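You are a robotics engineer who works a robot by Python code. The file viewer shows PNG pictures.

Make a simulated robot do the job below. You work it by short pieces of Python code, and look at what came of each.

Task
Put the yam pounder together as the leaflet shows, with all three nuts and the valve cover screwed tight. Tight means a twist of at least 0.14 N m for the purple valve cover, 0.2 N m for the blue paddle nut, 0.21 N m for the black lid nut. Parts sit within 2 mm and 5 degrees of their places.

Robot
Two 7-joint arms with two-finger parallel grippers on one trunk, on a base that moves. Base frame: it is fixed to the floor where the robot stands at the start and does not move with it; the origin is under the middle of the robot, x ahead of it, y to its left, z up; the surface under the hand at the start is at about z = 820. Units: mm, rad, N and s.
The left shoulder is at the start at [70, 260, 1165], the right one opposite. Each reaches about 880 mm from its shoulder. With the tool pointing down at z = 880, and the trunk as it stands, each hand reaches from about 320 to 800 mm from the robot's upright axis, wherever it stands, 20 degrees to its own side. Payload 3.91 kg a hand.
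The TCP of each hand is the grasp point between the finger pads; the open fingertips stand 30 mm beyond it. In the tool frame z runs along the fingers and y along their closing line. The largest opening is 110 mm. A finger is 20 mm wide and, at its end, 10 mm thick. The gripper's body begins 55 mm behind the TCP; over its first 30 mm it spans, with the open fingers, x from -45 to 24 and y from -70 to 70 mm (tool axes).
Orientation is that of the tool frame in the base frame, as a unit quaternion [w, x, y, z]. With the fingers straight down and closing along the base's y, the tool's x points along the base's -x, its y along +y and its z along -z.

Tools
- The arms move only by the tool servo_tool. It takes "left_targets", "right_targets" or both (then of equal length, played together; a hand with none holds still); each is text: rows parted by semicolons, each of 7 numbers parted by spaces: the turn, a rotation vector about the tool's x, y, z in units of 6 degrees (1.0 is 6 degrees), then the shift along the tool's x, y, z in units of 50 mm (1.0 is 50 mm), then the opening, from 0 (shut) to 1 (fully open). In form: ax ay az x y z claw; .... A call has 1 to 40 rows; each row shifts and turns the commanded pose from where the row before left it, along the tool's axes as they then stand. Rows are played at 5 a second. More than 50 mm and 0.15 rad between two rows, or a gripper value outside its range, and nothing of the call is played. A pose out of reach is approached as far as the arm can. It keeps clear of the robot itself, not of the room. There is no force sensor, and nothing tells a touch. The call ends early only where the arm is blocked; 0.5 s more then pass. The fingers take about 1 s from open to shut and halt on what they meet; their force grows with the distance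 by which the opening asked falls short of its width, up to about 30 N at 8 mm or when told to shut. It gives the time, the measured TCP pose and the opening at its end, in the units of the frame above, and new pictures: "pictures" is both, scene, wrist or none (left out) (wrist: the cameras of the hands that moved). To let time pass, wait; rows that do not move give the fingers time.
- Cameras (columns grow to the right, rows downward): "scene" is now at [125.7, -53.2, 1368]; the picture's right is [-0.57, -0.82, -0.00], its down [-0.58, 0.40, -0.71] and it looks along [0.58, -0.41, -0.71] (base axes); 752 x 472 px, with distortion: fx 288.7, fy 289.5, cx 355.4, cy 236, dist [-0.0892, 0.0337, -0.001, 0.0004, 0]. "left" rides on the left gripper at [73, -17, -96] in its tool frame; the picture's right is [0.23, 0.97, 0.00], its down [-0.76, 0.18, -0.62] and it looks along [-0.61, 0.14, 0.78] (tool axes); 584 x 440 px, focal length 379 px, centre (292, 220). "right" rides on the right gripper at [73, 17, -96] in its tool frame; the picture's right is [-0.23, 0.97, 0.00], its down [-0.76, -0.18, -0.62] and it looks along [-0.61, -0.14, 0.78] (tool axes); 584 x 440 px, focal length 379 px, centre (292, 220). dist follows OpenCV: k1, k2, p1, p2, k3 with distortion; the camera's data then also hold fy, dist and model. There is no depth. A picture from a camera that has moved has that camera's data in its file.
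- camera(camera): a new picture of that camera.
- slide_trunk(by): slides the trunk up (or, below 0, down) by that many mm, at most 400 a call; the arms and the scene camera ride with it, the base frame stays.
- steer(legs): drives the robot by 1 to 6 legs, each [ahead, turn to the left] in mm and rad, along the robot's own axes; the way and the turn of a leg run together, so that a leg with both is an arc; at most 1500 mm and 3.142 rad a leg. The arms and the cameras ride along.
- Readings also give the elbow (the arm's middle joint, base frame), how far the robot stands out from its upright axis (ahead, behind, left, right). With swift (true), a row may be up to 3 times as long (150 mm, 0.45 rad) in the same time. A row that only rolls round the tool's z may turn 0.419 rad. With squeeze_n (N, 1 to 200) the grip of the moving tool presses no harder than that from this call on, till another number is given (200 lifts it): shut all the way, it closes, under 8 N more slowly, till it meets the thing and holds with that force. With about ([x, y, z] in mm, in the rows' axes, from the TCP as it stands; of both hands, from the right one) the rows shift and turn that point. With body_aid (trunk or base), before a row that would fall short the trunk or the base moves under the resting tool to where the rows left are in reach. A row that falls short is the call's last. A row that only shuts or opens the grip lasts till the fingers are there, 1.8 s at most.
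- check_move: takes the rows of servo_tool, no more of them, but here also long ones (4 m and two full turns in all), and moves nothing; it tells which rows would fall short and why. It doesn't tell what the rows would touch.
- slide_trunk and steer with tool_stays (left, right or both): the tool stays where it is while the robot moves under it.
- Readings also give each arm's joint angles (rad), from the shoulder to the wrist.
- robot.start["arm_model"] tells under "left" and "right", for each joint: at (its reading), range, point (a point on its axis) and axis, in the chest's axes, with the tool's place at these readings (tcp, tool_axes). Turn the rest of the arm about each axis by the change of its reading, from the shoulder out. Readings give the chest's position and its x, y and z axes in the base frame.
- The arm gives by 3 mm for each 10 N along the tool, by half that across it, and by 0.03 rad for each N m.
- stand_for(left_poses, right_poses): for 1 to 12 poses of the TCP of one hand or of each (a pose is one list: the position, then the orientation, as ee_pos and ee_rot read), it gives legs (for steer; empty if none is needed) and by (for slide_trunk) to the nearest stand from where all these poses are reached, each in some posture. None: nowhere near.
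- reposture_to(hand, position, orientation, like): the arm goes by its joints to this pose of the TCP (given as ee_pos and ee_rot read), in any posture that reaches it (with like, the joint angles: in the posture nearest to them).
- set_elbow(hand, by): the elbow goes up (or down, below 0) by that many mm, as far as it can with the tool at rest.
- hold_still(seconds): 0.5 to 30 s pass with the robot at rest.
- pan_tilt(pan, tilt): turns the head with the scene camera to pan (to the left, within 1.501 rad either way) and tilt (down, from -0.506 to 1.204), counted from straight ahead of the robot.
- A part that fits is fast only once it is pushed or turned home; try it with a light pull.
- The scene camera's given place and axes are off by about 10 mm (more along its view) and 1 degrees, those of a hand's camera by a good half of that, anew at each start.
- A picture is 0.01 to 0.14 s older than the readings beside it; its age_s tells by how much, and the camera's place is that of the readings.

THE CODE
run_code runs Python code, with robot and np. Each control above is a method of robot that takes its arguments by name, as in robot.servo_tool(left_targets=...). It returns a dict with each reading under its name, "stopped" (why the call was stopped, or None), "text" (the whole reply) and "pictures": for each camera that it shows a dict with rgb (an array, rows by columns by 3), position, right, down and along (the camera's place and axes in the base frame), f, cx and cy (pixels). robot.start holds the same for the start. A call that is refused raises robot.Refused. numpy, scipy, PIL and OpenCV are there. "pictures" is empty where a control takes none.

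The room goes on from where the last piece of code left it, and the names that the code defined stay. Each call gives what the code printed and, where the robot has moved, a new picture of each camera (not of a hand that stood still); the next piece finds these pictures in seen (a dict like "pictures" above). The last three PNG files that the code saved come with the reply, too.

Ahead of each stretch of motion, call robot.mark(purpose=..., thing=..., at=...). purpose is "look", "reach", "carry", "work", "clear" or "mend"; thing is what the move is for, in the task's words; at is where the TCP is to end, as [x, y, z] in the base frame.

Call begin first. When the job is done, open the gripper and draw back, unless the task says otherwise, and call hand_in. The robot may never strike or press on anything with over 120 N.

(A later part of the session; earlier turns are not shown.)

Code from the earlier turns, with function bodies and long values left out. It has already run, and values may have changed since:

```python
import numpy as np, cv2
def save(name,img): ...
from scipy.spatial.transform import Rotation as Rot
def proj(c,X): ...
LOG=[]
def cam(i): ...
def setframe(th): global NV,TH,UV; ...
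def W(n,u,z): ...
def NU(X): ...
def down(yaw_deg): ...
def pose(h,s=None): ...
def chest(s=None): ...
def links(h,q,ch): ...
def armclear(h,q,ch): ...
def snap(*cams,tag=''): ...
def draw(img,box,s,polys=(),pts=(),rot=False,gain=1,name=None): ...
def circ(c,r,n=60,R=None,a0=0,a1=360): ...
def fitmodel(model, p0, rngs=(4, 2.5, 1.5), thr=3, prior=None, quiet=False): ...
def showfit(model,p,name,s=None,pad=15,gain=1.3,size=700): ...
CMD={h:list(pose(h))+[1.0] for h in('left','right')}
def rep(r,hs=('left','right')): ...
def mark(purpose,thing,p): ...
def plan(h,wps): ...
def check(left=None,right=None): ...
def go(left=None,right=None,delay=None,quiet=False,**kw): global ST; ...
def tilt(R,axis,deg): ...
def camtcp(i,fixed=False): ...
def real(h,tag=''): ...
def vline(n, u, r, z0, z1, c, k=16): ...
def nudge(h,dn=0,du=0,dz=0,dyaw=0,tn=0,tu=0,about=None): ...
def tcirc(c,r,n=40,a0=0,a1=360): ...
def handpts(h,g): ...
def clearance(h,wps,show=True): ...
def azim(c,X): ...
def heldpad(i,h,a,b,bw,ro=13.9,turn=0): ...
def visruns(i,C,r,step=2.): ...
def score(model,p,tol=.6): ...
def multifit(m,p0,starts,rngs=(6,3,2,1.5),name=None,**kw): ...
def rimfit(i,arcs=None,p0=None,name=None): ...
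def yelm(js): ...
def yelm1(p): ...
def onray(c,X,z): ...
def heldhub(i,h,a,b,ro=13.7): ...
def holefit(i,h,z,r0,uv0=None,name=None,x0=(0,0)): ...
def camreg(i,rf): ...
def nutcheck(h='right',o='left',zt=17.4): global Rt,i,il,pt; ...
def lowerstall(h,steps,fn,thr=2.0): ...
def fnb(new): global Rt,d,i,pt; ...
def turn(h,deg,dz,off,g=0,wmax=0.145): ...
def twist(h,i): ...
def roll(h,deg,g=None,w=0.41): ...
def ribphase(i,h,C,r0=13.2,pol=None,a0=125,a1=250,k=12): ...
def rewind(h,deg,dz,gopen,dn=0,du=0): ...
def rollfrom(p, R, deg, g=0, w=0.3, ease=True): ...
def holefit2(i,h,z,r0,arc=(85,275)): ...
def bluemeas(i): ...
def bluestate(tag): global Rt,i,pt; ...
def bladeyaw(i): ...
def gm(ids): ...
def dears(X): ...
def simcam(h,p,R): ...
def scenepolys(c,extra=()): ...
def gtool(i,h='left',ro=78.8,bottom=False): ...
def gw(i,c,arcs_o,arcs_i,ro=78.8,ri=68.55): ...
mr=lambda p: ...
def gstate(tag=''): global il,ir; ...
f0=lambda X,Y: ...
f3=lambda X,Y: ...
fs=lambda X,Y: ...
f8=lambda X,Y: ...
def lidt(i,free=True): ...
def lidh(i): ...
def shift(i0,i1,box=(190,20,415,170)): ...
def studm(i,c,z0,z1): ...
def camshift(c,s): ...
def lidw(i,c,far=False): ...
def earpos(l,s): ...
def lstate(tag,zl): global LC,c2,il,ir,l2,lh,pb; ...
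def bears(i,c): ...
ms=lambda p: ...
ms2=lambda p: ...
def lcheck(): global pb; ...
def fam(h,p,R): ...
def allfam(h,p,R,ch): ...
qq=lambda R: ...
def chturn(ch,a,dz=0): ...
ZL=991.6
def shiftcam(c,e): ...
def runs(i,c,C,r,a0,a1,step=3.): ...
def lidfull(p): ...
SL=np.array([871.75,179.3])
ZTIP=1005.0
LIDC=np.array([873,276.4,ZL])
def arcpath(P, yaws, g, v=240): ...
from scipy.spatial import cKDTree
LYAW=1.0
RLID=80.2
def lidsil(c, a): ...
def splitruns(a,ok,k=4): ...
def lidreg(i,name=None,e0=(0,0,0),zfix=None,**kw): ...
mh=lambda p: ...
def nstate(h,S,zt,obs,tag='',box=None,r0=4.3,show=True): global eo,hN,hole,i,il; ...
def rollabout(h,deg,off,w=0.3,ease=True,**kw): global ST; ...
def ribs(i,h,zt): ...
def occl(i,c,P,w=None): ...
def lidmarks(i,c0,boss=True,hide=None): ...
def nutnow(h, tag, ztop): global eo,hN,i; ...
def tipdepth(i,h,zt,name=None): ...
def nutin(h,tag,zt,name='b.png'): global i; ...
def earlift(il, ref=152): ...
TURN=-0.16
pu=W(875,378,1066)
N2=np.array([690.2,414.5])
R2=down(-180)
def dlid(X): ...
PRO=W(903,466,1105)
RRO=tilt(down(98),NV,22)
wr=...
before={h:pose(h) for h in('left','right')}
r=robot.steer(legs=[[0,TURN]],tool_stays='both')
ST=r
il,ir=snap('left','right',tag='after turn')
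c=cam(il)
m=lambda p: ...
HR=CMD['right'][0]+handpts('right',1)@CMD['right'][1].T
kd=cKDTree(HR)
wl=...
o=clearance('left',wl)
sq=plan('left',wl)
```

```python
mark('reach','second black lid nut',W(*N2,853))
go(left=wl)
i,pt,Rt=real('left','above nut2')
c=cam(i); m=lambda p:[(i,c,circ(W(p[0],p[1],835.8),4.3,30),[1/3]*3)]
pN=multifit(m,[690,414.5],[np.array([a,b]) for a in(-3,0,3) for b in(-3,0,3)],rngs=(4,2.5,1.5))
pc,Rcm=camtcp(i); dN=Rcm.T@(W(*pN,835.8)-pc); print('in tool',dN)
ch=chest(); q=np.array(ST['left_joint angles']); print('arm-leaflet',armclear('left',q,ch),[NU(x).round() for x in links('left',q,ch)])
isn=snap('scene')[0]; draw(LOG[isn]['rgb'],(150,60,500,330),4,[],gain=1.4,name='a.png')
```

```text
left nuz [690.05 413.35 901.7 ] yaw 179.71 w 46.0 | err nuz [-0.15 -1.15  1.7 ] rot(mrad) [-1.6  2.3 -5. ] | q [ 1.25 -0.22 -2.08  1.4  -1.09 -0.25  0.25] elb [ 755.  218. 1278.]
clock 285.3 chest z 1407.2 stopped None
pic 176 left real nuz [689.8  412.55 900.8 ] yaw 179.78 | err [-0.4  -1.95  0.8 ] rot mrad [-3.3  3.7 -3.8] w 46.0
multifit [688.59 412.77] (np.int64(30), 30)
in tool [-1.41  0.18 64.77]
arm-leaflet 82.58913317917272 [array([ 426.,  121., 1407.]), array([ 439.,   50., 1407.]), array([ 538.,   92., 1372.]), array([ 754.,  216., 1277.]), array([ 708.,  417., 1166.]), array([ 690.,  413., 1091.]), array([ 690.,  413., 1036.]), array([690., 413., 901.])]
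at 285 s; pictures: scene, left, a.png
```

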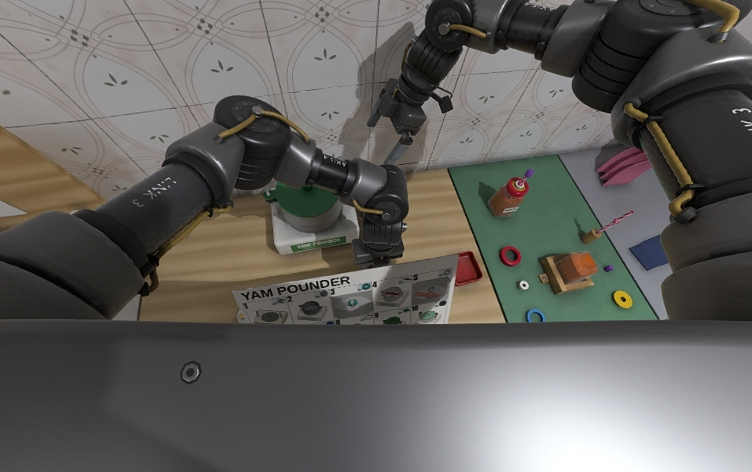

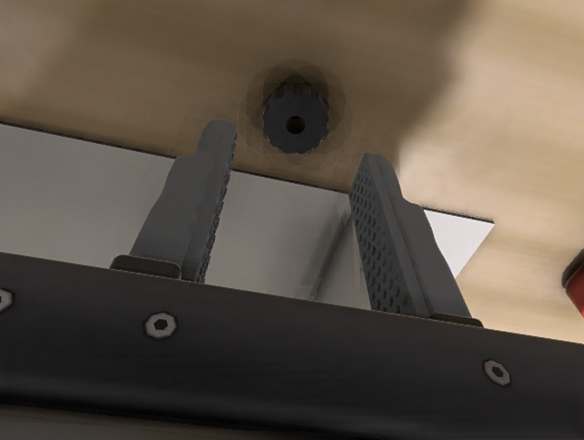

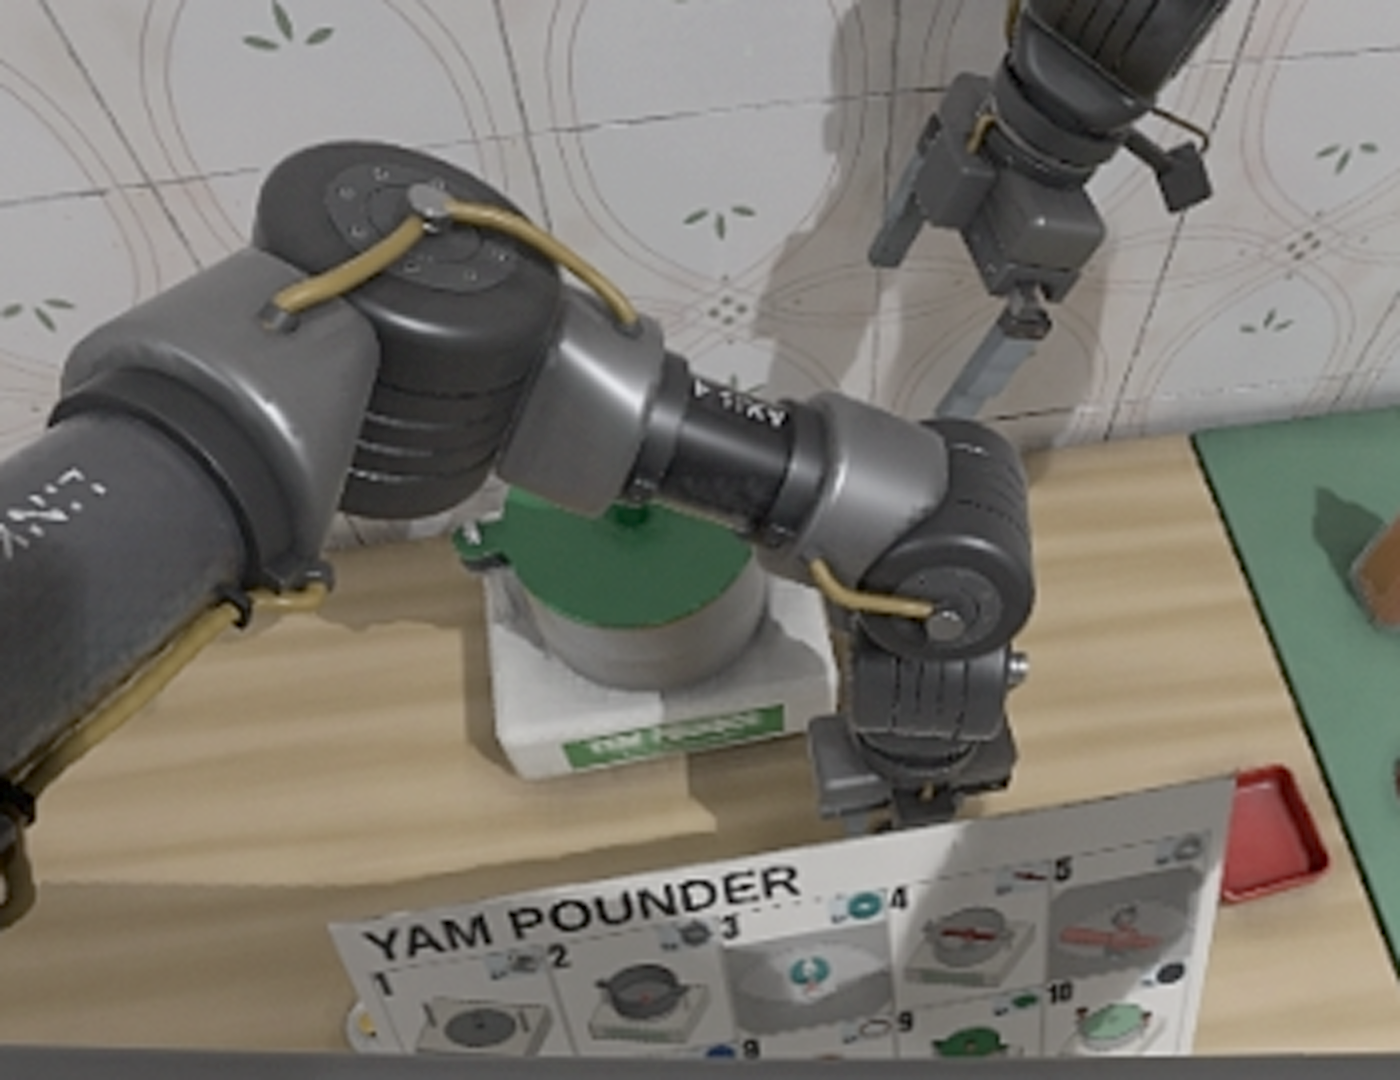

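```python
p0,R0,_=CMD['left']; d=Rcm@np.array([dN[0],dN[1],0]); d[2]=0
p1=p0+d+[0,0,-48.2]
mark('reach','second black lid nut',p1)
go(left=[(p0+d+[0,0,-26],None,0.40,130),(p1,None,0.38,55),(None,None,0)])
i,pt,Rt=real('left','nut2 gripped')
zt=pt[2]-835.8; hN=holefit(i,'left',zt,4.3,name='a.png'); print('top at tool z',zt,hN)
```

```text
left nuz [687.95 414.01 850.9 ] yaw 179.85 w 28.1 | err nuz [-0.84 -0.67 -0.9 ] rot(mrad) [ 0.   0.  -2.7] | q [ 1.13 -0.23 -2.11  1.24 -1.03 -0.27  0.12] elb [ 735.  219. 1243.]
clock 287.6 chest z 1407.1 stopped None
pic 178 left real nuz [687.89 414.86 850.14] yaw 179.88 | err [-0.9   0.18 -1.66] rot mrad [-0.9  1.9 -2.1] w 28.1
multifit [ 1.27 -0.01  4.21] (np.int64(40), 40)
top at tool z 14.338025227702246 [ 1.27 -0.01  4.21]
at 288 s; pictures: scene, left, a.png
```

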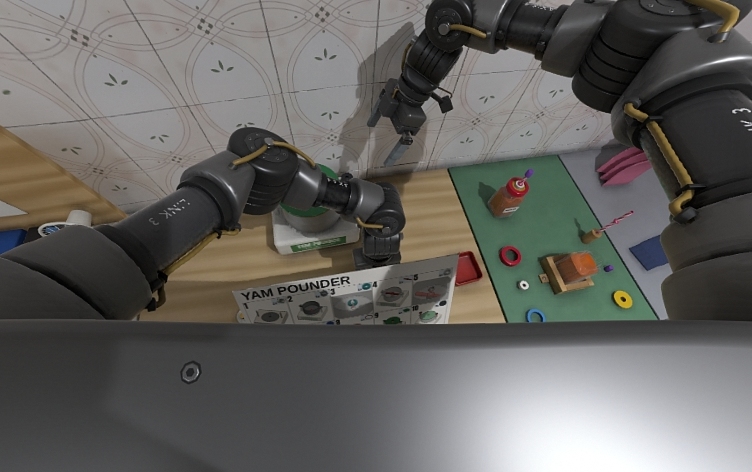

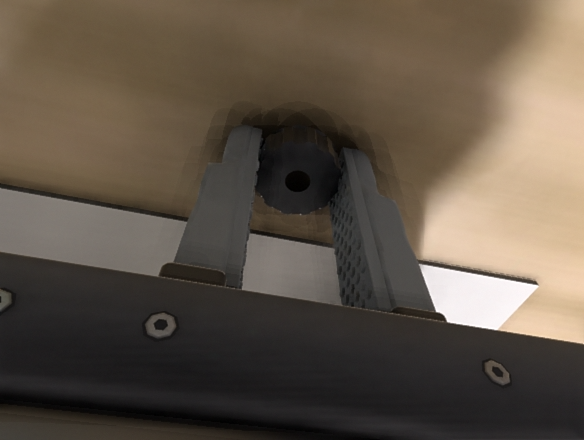

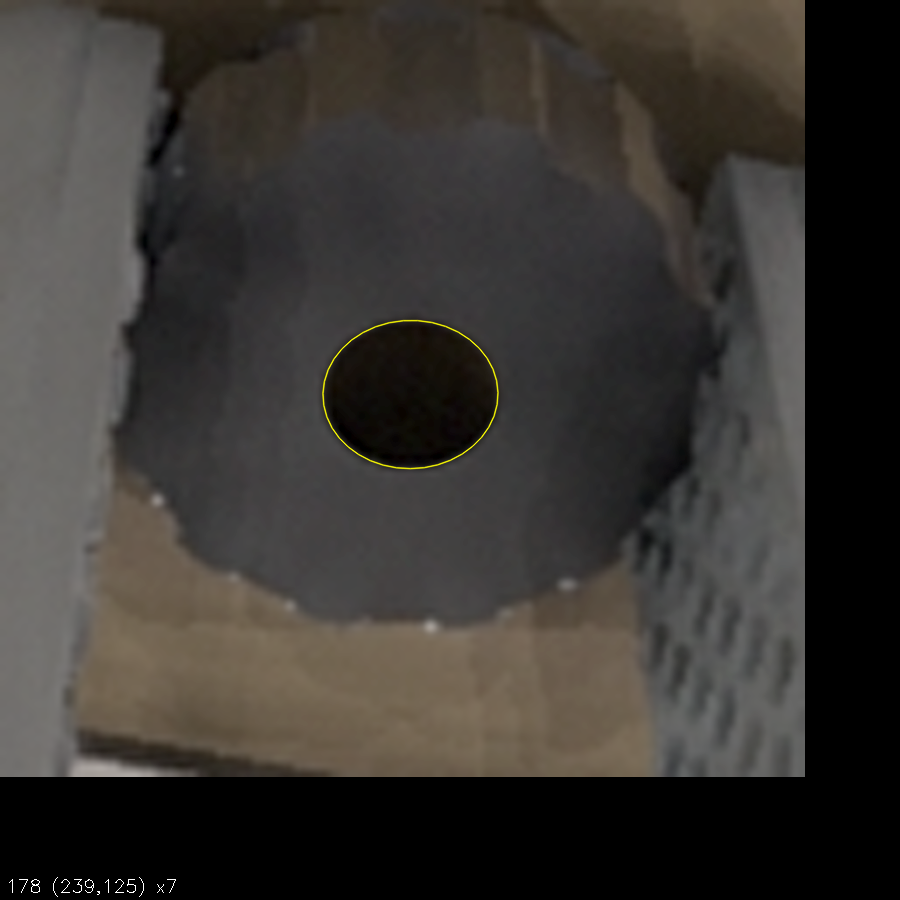

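```python
NH=18.0; NO=np.array([1.0,0,14.7]); RS=down(-20); ph=W(*SL,ZTIP+9+NH)-RS@NO
p0=CMD['left'][0]
wl=[(p0+W(1,0,20),None,0,110),(W(694,412,985),None,0,200)]+arcpath([W(694,412,985),W(712,385,1050),W(785,275,1085),W(866,186,1072),ph],[-180,-172,-122,-47,-20],0)
o=clearance('left',wl); print(check(left=wl[::2]+[wl[-1]]))
sq=plan('left',wl); print('to right hand',min(kd.query(p+handpts('left',.26)@R.T)[0].min() for p,R,g in sq),'lid',min(dlid(p+np.vstack([handpts('left',.26),tcirc(NO+[0,0,NH],15)])@R.T) for p,R,g in sq))
mark('carry','second black lid nut',ph-[0,0,17])
go(left=wl)
i,pt,Rt=real('left','nut2 hover'); ir=snap('right',tag='nut2 hover')[0]
hN=holefit(i,'left',14.7,4.3)
draw(LOG[ir]['rgb'],(295,205,395,305),12,[],gain=1.5,name='a.png',rot=True)
```

```text
left 25 rows; clear: leaflet 37 arm 36 wall 62 studs 14 base 44 bowl 33 table 13 | joints 0.02 j7 0.45 ok 1 end q [ 1.41  0.5  -1.65  1.65 -1.43 -0.15  2.55]
every row is in reach
to right hand 46.32229425156367 lid 22.45764500209276
left nuz [ 872.91  178.35 1046.8 ] yaw -20.24 w 28.1 | err nuz [ 0.22 -1.29  0.1 ] rot(mrad) [-2.   2.  -4.3] | q [ 1.56  0.48 -1.9   1.69 -1.24 -0.05  2.6 ] elb [ 806.  -33. 1393.]
clock 293.1 chest z 1406.1 stopped None
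pic 179 left real nuz [ 874.01  178.76 1047.47] yaw -20.27 | err [ 1.32 -0.88  0.77] rot mrad [-1.7  1.8 -4.7] w 28.1
multifit [0.99 0.04 4.23] (np.int64(40), 40)
at 293 s; pictures: scene, left, a.png
```

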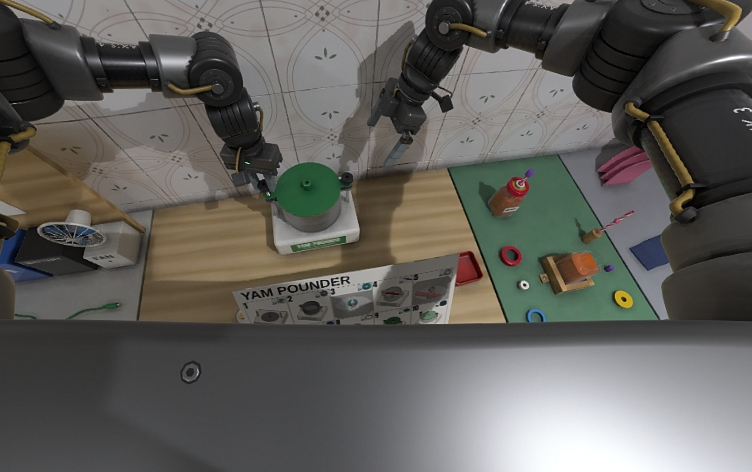

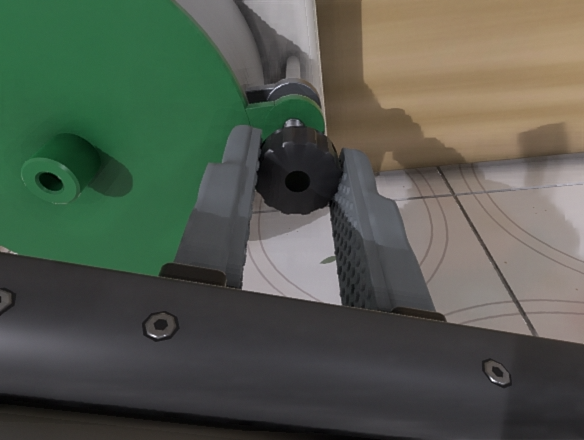

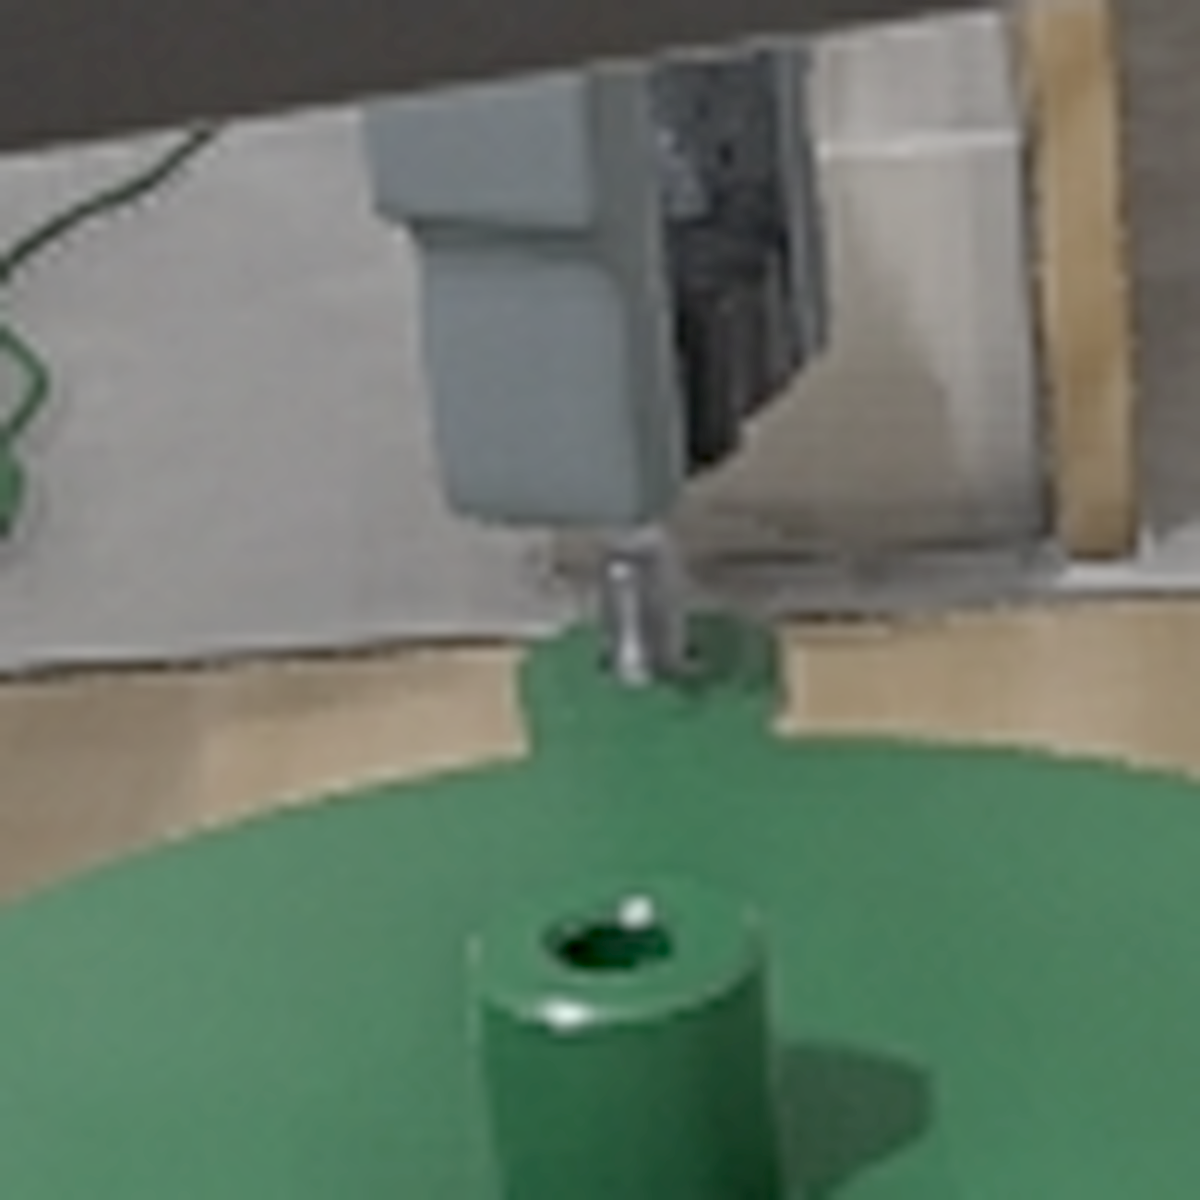

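```python
def lidmarks2(i,c0,S,stud=True):
    base=lidmarks(i,c0); az=azim(c0,W(*S,ZL))
    a=np.arange(-79,281,1.5); ear=(np.abs((a-(90-LYAW)+90)%180-90)<11.5)
    er=np.cos(np.radians(a))[:,None]*NV+np.sin(np.radians(a))[:,None]*UV; P=W(*LIDC)+RLID*er
    facing=((np.array(c0['position'])-P)*er).sum(1)>0
    def m(e):
        c=shiftcam(c0,e); out=[]
        for x in base(e):
            # the lid's lower edge is green to grey, going outward
            out.append((x[0],x[1],x[2],[.5,-.7,.5]) if (len(x[2])>12 and x[3] is None and np.linalg.norm(x[2][0]-W(*LIDC))>70) else x)
        out+=[(i,c,L,None) for L in vline(*S,4,905,940,c,10) if occl(i,c0,L).all()]
        return out
    return m
def lidreg2(i,S,name=None):
    m=lidmarks2(i,cam(i),S); e=multifit(m,[0,0,0],[np.array([a,b,0.]) for a,b in((0,0),(1.5,0),(-1.5,0),(0,2),(0,-2))],rngs=(5,3,2,1.5),thr=1.5,prior=[4,4,2.5])
    if name: showfit(m,e,name,size=1600,gain=1.5)
    return e
eo=lidreg2(i,SL,'a.png'); c=shiftcam(cam(i),eo)
pc,Rcm=camtcp(i); bot=NU(pc+Rcm@np.array([hN[0],hN[1],14.7+NH]))+eo; print('stud - bottom',SL-bot[:2],'gap',bot[2]-ZTIP)
az=azim(c,W(*SL,ZL))
draw(LOG[i]['rgb'],(255,50,335,140),14,[proj(c,X) for X in [circ(W(*SL,ZL+.8),4,a0=az-90,a1=az+90),circ(W(*SL,974.7),13)]+vline(*SL,4,900,1000,c)],gain=1.4,name='b.png')
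er_=lidreg(ir); cr_=shiftcam(cam(ir),er_); C=W(*bot)+[0,0,NH]
draw(LOG[ir]['rgb'],(310,225,375,290),18,[proj(cr_,X) for X in(circ(C,14.7),circ(C-[0,0,13],14.7),circ(C-[0,0,NH],9),circ(W(*SL,ZTIP),3),circ(W(*SL,ZL+1),4))],gain=1.5,name='c.png',rot=True)
```

```text
multifit [-0.83 -0.56 -1.42] (np.int64(70), 116)
stud - bottom [-0.84  1.32] gap 8.522056038272353
multifit [-0.16 -0.53 -0.79] (np.int64(235), 273)
at 293 s; pictures: a.png, b.png, c.png
```

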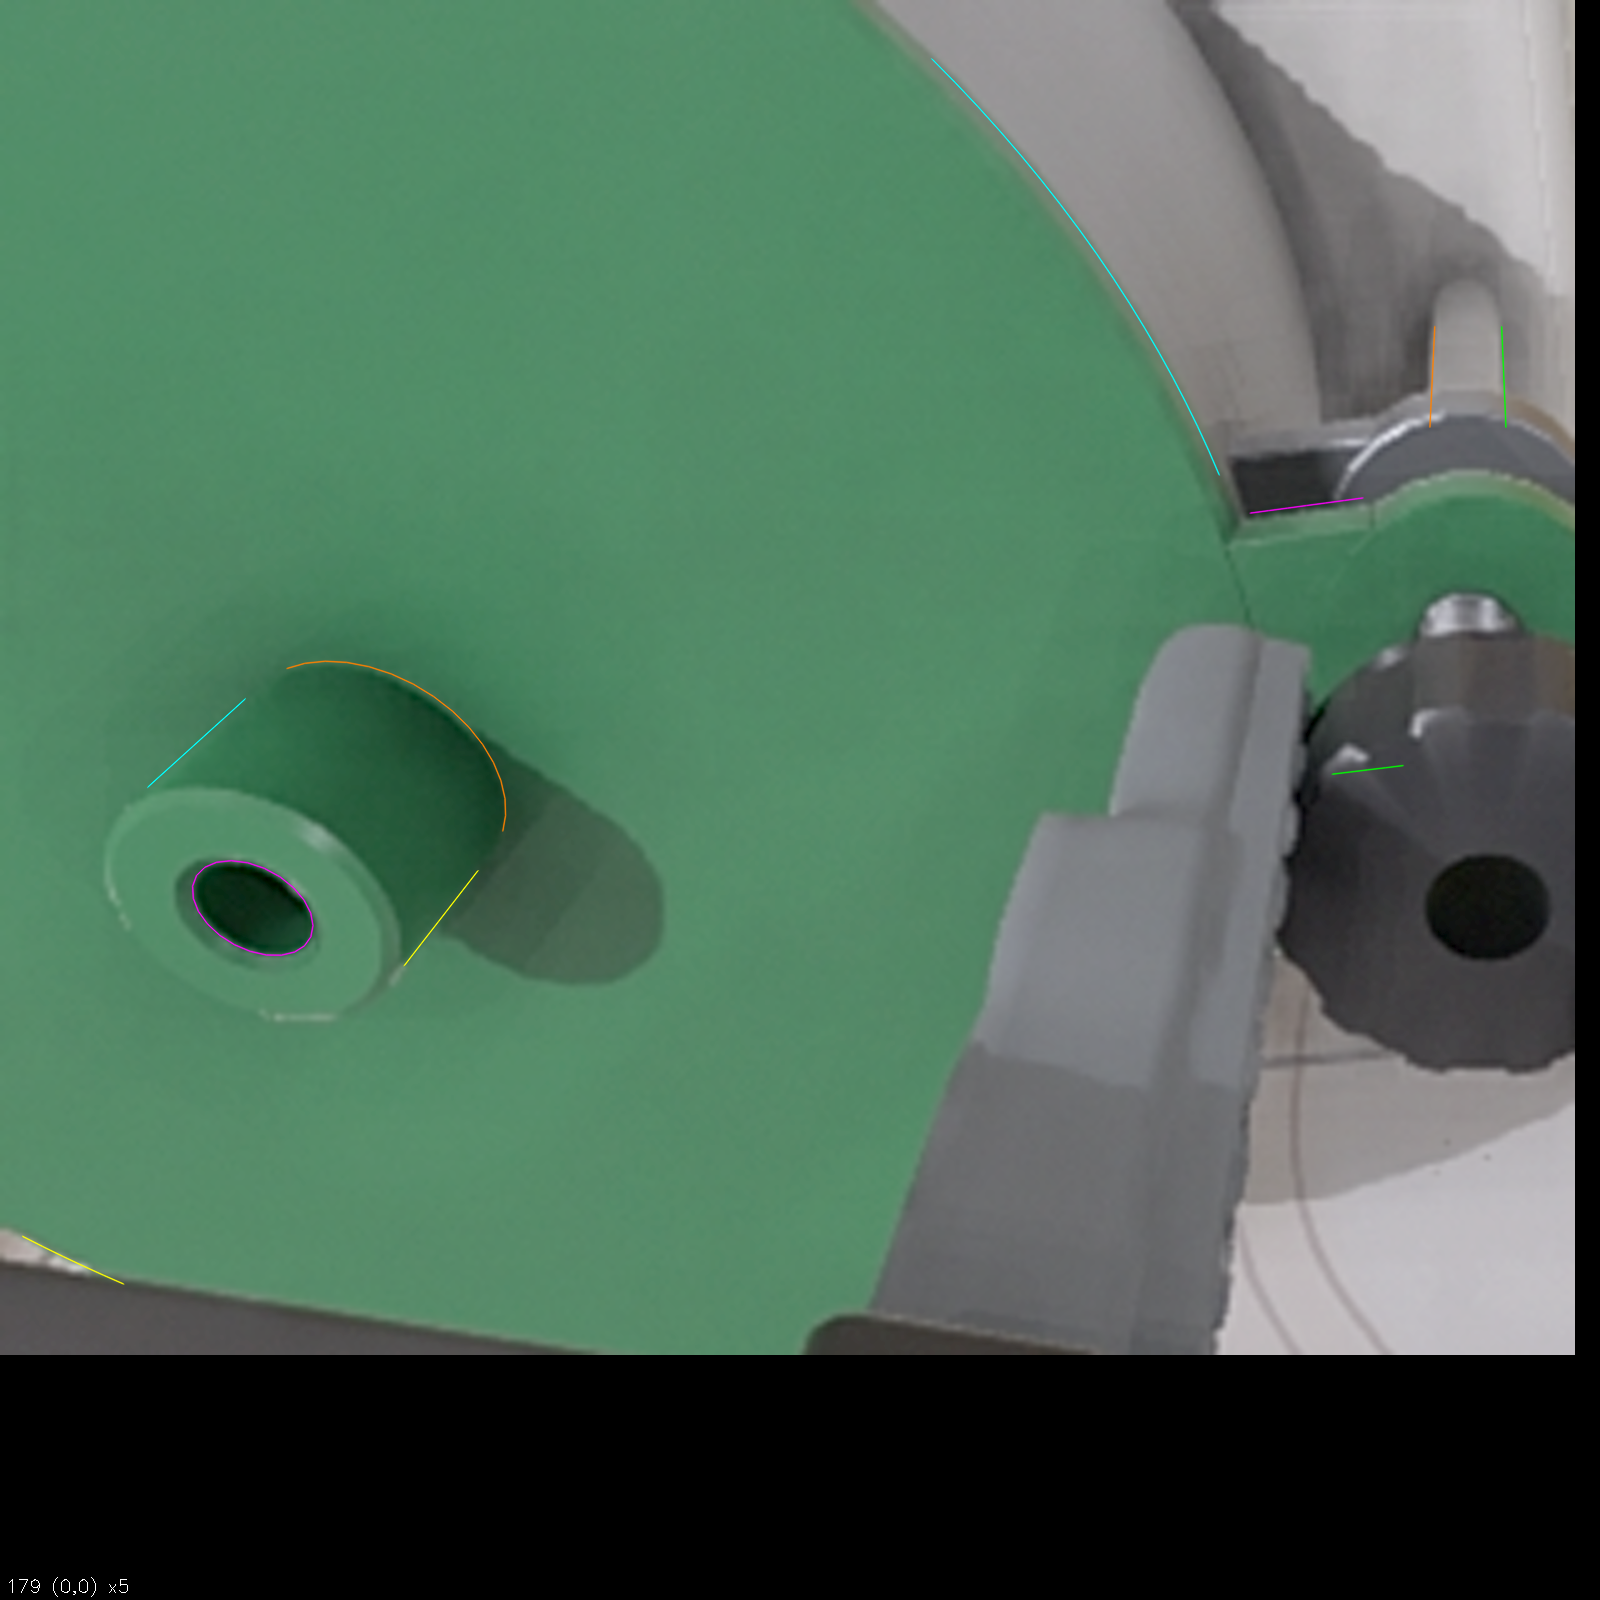

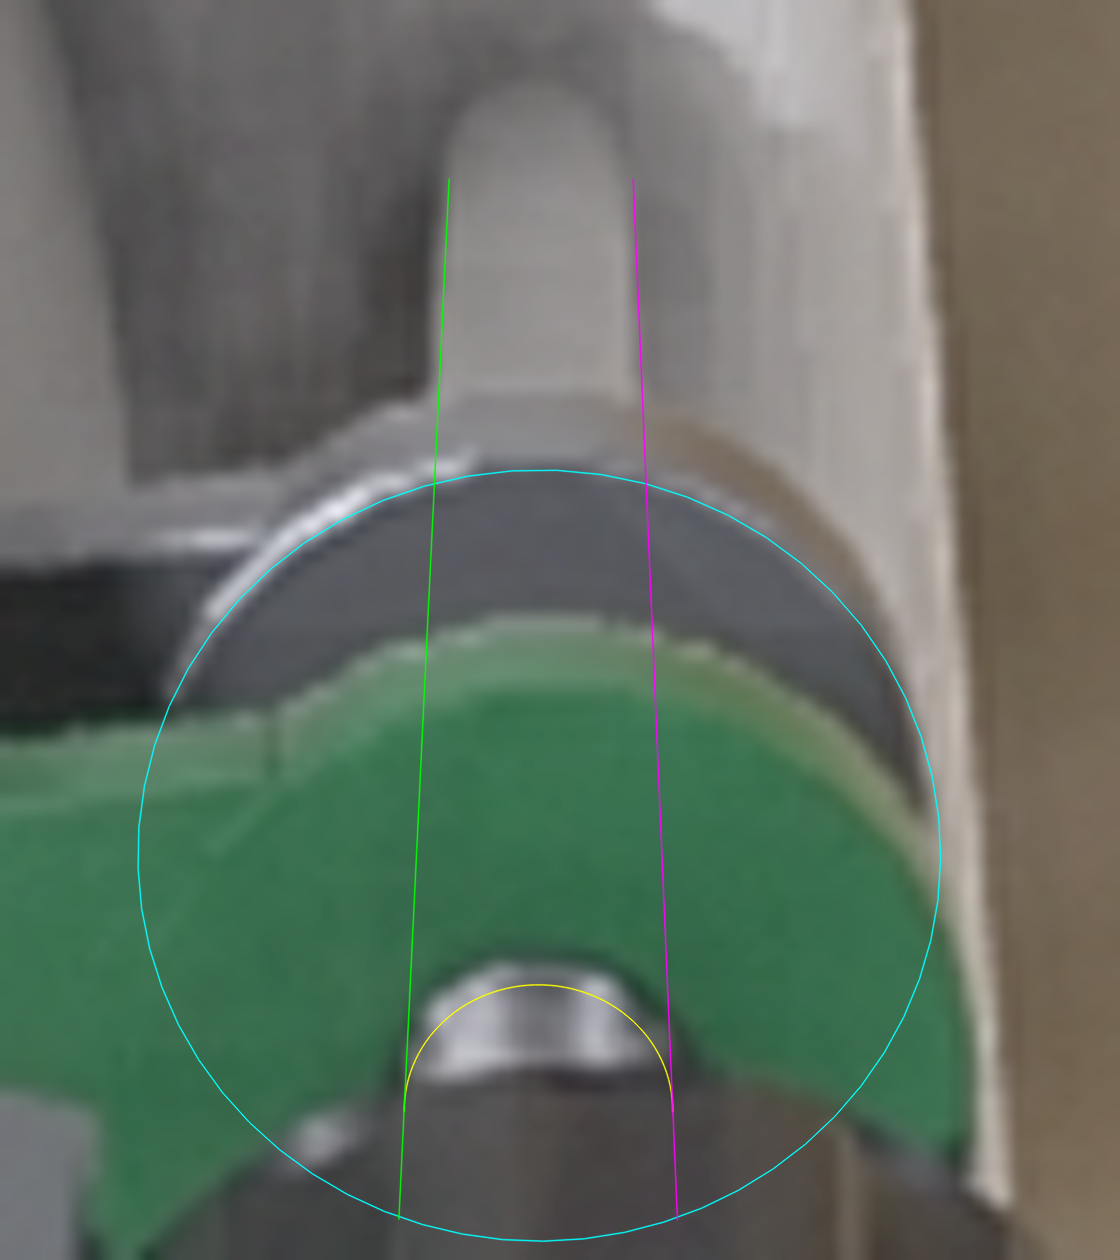

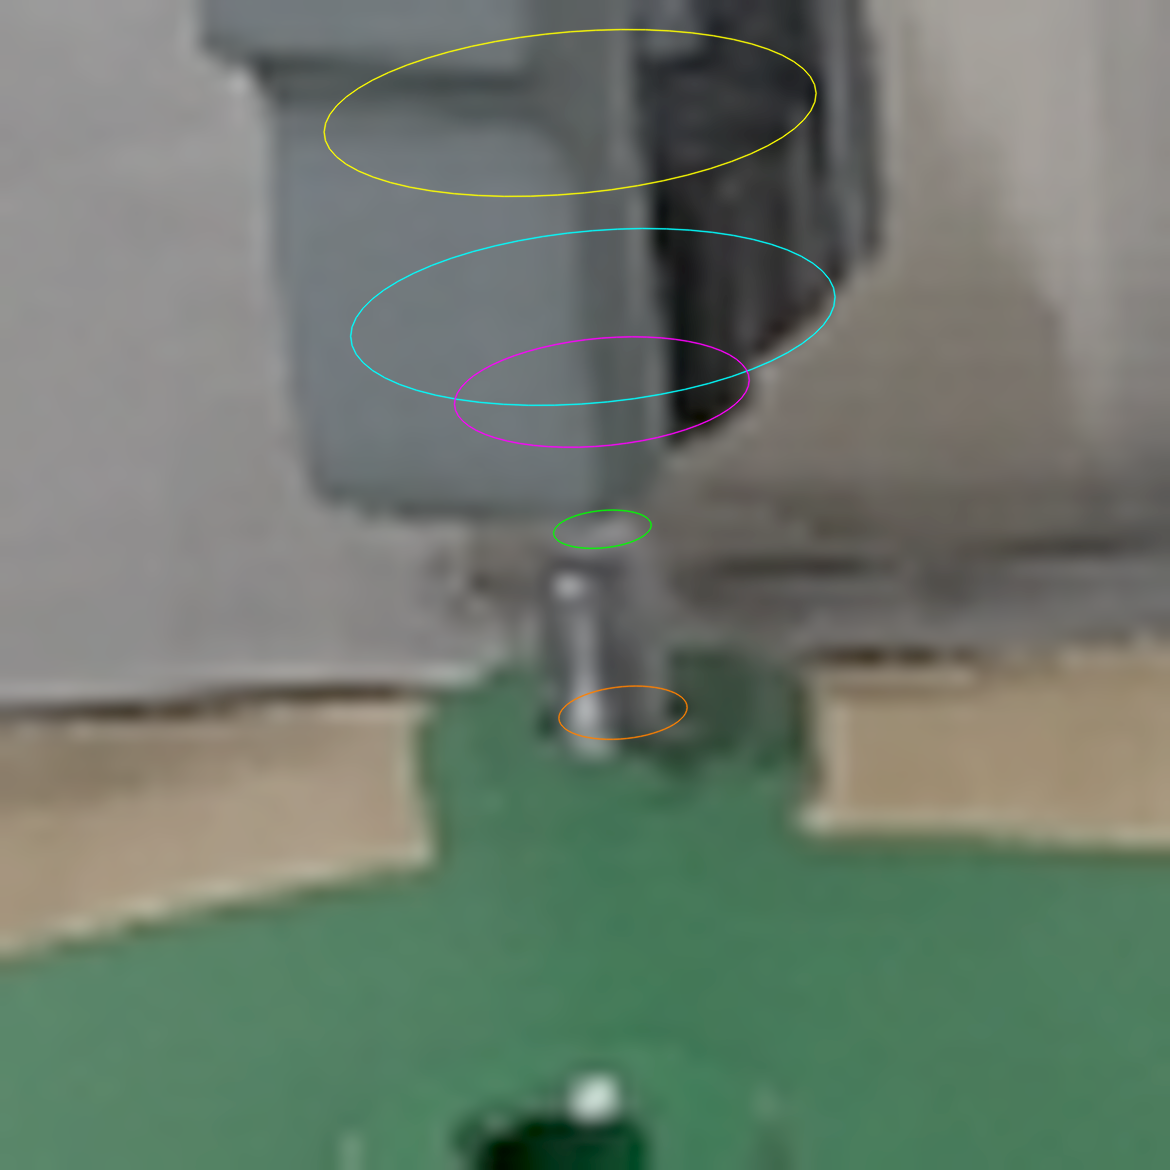

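```python
def n2state(tag,zt=14.7,show=True):
    global i,ir,hN,eo
    i,pt,Rt=real('left',tag); hN=holefit(i,'left',zt,4.3); eo=lidreg2(i,SL)
    pc,Rcm=camtcp(i); bot=NU(pc+Rcm@np.array([hN[0],hN[1],zt+NH]))+eo
    print(' stud - bottom',SL-bot[:2],'bottom-tip %.1f  above ear %.1f'%(bot[2]-ZTIP,bot[2]-ZL))
    if show:
        ir=snap('right',tag=tag)[0]; cr_=shiftcam(cam(ir),lidreg(ir)); C=W(*bot)+[0,0,NH]; c=shiftcam(cam(i),eo)
        a=draw(LOG[ir]['rgb'],(310,225,375,290),13,[proj(cr_,X) for X in(circ(C-[0,0,13],14.7),circ(C-[0,0,NH],9),circ(W(*SL,ZL+1),4))],gain=1.5,rot=True)
        b=draw(LOG[i]['rgb'],(260,65,325,130),13,[proj(c,X) for X in [circ(W(*SL,974.7),13)]+vline(*SL,4,900,1000,c)],gain=1.4); save('a.png',np.hstack([a,b]))
    return SL-bot[:2],bot[2]
p1,R1=nudge('left',-1.1,1.2,-3)
go(left=[(p1,None,0,20),(p1-[0,0,3.2],None,0,16)])
d,zb=n2state('nut2 over tip')
```

```text
left nuz [ 870.59  178.99 1039.5 ] yaw -20.35 w 28.1 | err nuz [-1.   -1.86 -1.  ] rot(mrad) [-0.   4.  -6.1] | q [ 1.54  0.47 -1.9   1.68 -1.23 -0.07  2.6 ] elb [ 809.  -30. 1388.]
clock 293.7 chest z 1406.1 stopped None
pic 181 left real nuz [ 870.81  179.65 1038.99] yaw -20.35 | err [-0.78 -1.2  -1.51] rot mrad [ 0.9  1.5 -6.2] w 28.1
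multifit [1.   0.05 4.23] (np.int64(40), 40)
multifit [-0.53 -1.    2.38] (np.int64(78), 115)
 stud - bottom [2.3  0.91] bottom-tip 3.5  above ear 16.9
multifit [-0.19 -0.37 -0.67] (np.int64(235), 273)
at 294 s; pictures: scene, left, a.png
```

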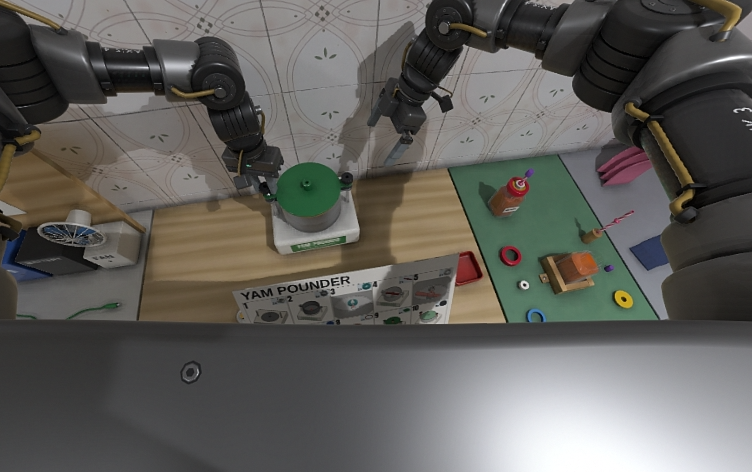

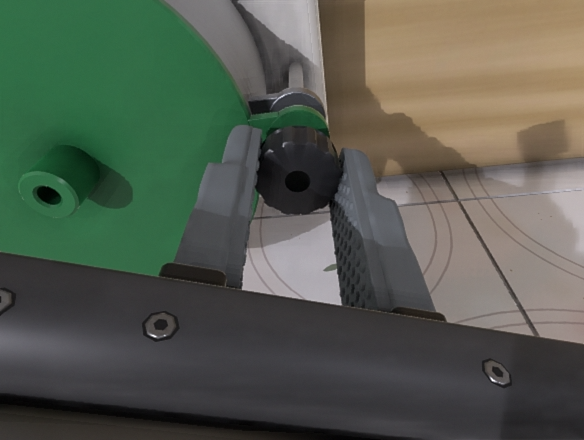

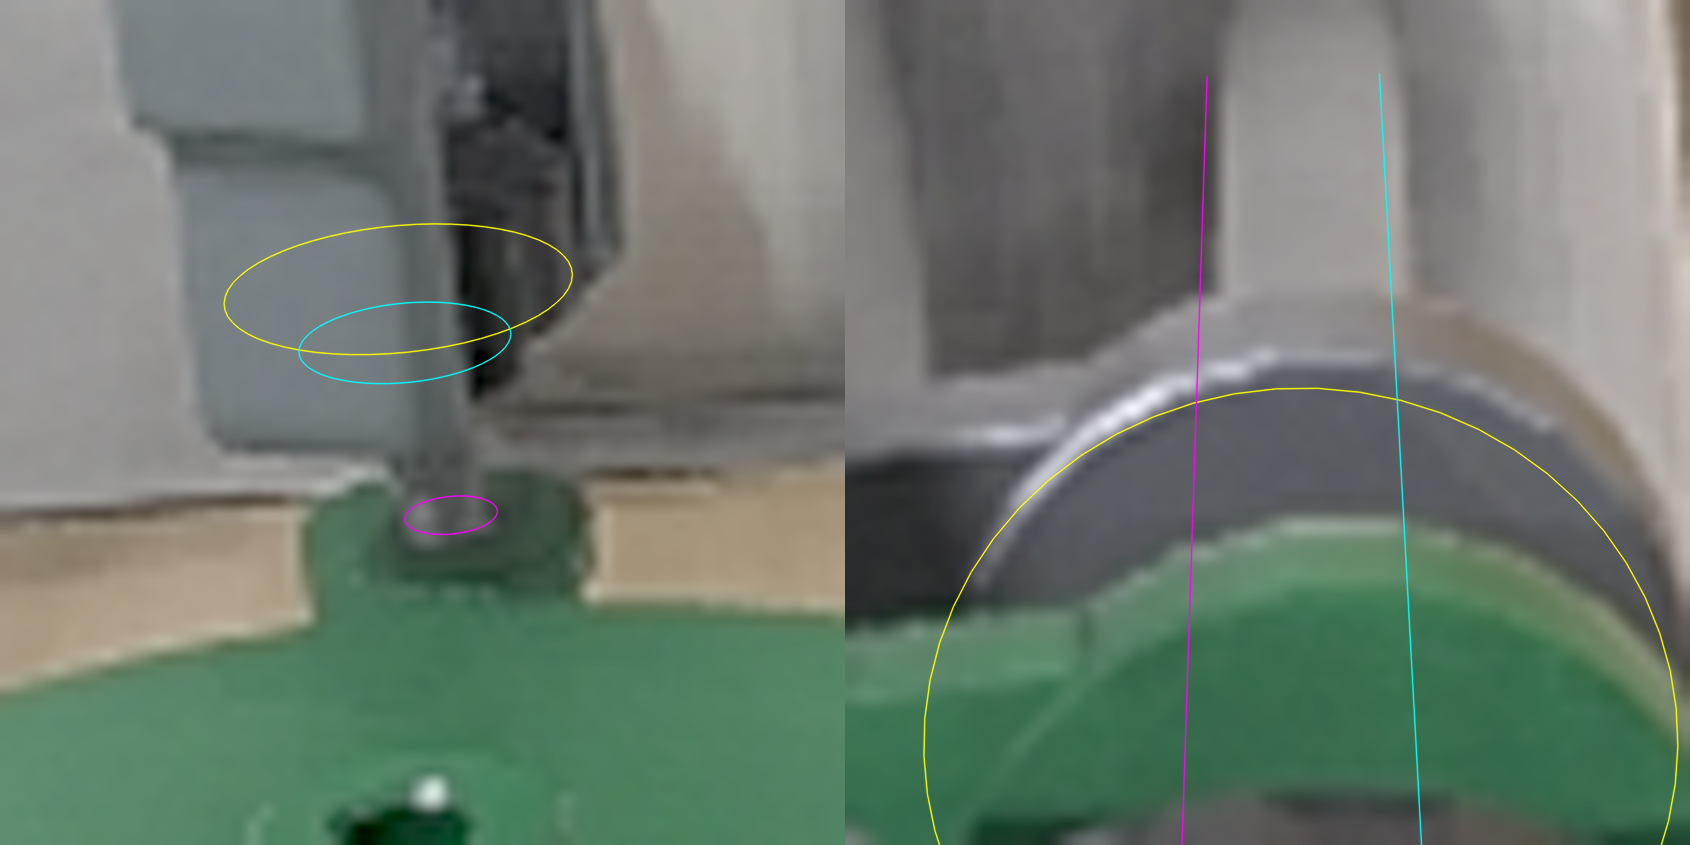

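```python
c179=shiftcam(cam(179),[-0.83,-0.56,-1.42]); azS=azim(c179,W(*SL,ZL))
FE=[]
for nm,C0,r_,z_,pol,span in(('bowl ear top',SL+[-.3,-.3],12.6,974.7,[1/3]*3,55),('lid ear top',SL+[.4,-.5],12.6,ZL+.8,[.6,.2,.6],60),('lid ear bottom',SL+[.4,-.5],13,ZL+.8-5,[0,-1,0],45)):
    mk=lambda p,r_=r_,z_=z_,pol=pol,span=span:[(179,c179,circ(W(p[0],p[1],z_),r_,24,a0=azS-span,a1=azS+span),pol)]
    p=fitmodel(mk,C0,rngs=(2.5,1.5),thr=1.5); print(nm,p-SL); FE.append((mk(p)[0][2],pol))
def lidmarks3(i,c0):
    az=azim(c0,W(*LIDC)); F=list(FE)+[(circ(W(*LIDC),11,16,a0=az-70,a1=az+70),None),(circ(W(*LIDC)+[0,0,21.4],4.45,24),[0,1,0])]+[(L,None) for L in vline(*LIDC[:2],11,ZL+3,ZL+18,c0,10)+vline(*SL,4,900,928,c0,12)]
    F=[(L[r],pol) for L,pol in F for r in splitruns(np.arange(len(L)),occl(i,c0,L))]
    return lambda e:[(i,shiftcam(c0,e),L,pol) for L,pol in F]
def lidreg2(i,S,name=None):
    m=lidmarks3(i,cam(i)); e=multifit(m,[0,0,0],[np.array([a,b,0.]) for a,b in((0,0),(1.5,0),(-1.5,0),(0,2),(0,-2))],rngs=(4,2.5,1.5),thr=1.5,prior=[4,4,2.5])
    if name: showfit(m,e,name,size=1400,gain=1.5)
    return e
print(lidreg2(179,SL)); d,zb=n2state('nut2 over tip'); lidreg2(i,SL,'b.png')
```

```text
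fit [871.37 179.27] n 23 med 0.13 sd [0.04 0.07]
bowl ear top [-0.38 -0.03]
fit [871.69 178.46] n 23 med 0.17 sd [0.04 0.06]
lid ear top [-0.06 -0.84]
fit [871.73 178.96] n 22 med 0.09 sd [0.04 0.07]
lid ear bottom [-0.02 -0.34]
multifit [-0.9  -0.7  -1.21] (np.int64(127), 156)
[-0.9  -0.7  -1.21]
pic 183 left real nuz [ 870.81  179.65 1038.99] yaw -20.35 | err [-0.78 -1.2  -1.51] rot mrad [ 0.9  1.5 -6.2] w 28.1
multifit [1.   0.04 4.24] (np.int64(40), 40)
multifit [ 0.4  -0.05  1.2 ] (np.int64(127), 156)
 stud - bottom [ 1.37 -0.04] bottom-tip 2.4  above ear 15.8
multifit [-0.2  -0.39 -0.68] (np.int64(236), 273)
multifit [ 0.4  -0.05  1.2 ] (np.int64(127), 156)
at 294 s; pictures: a.png, b.png
```

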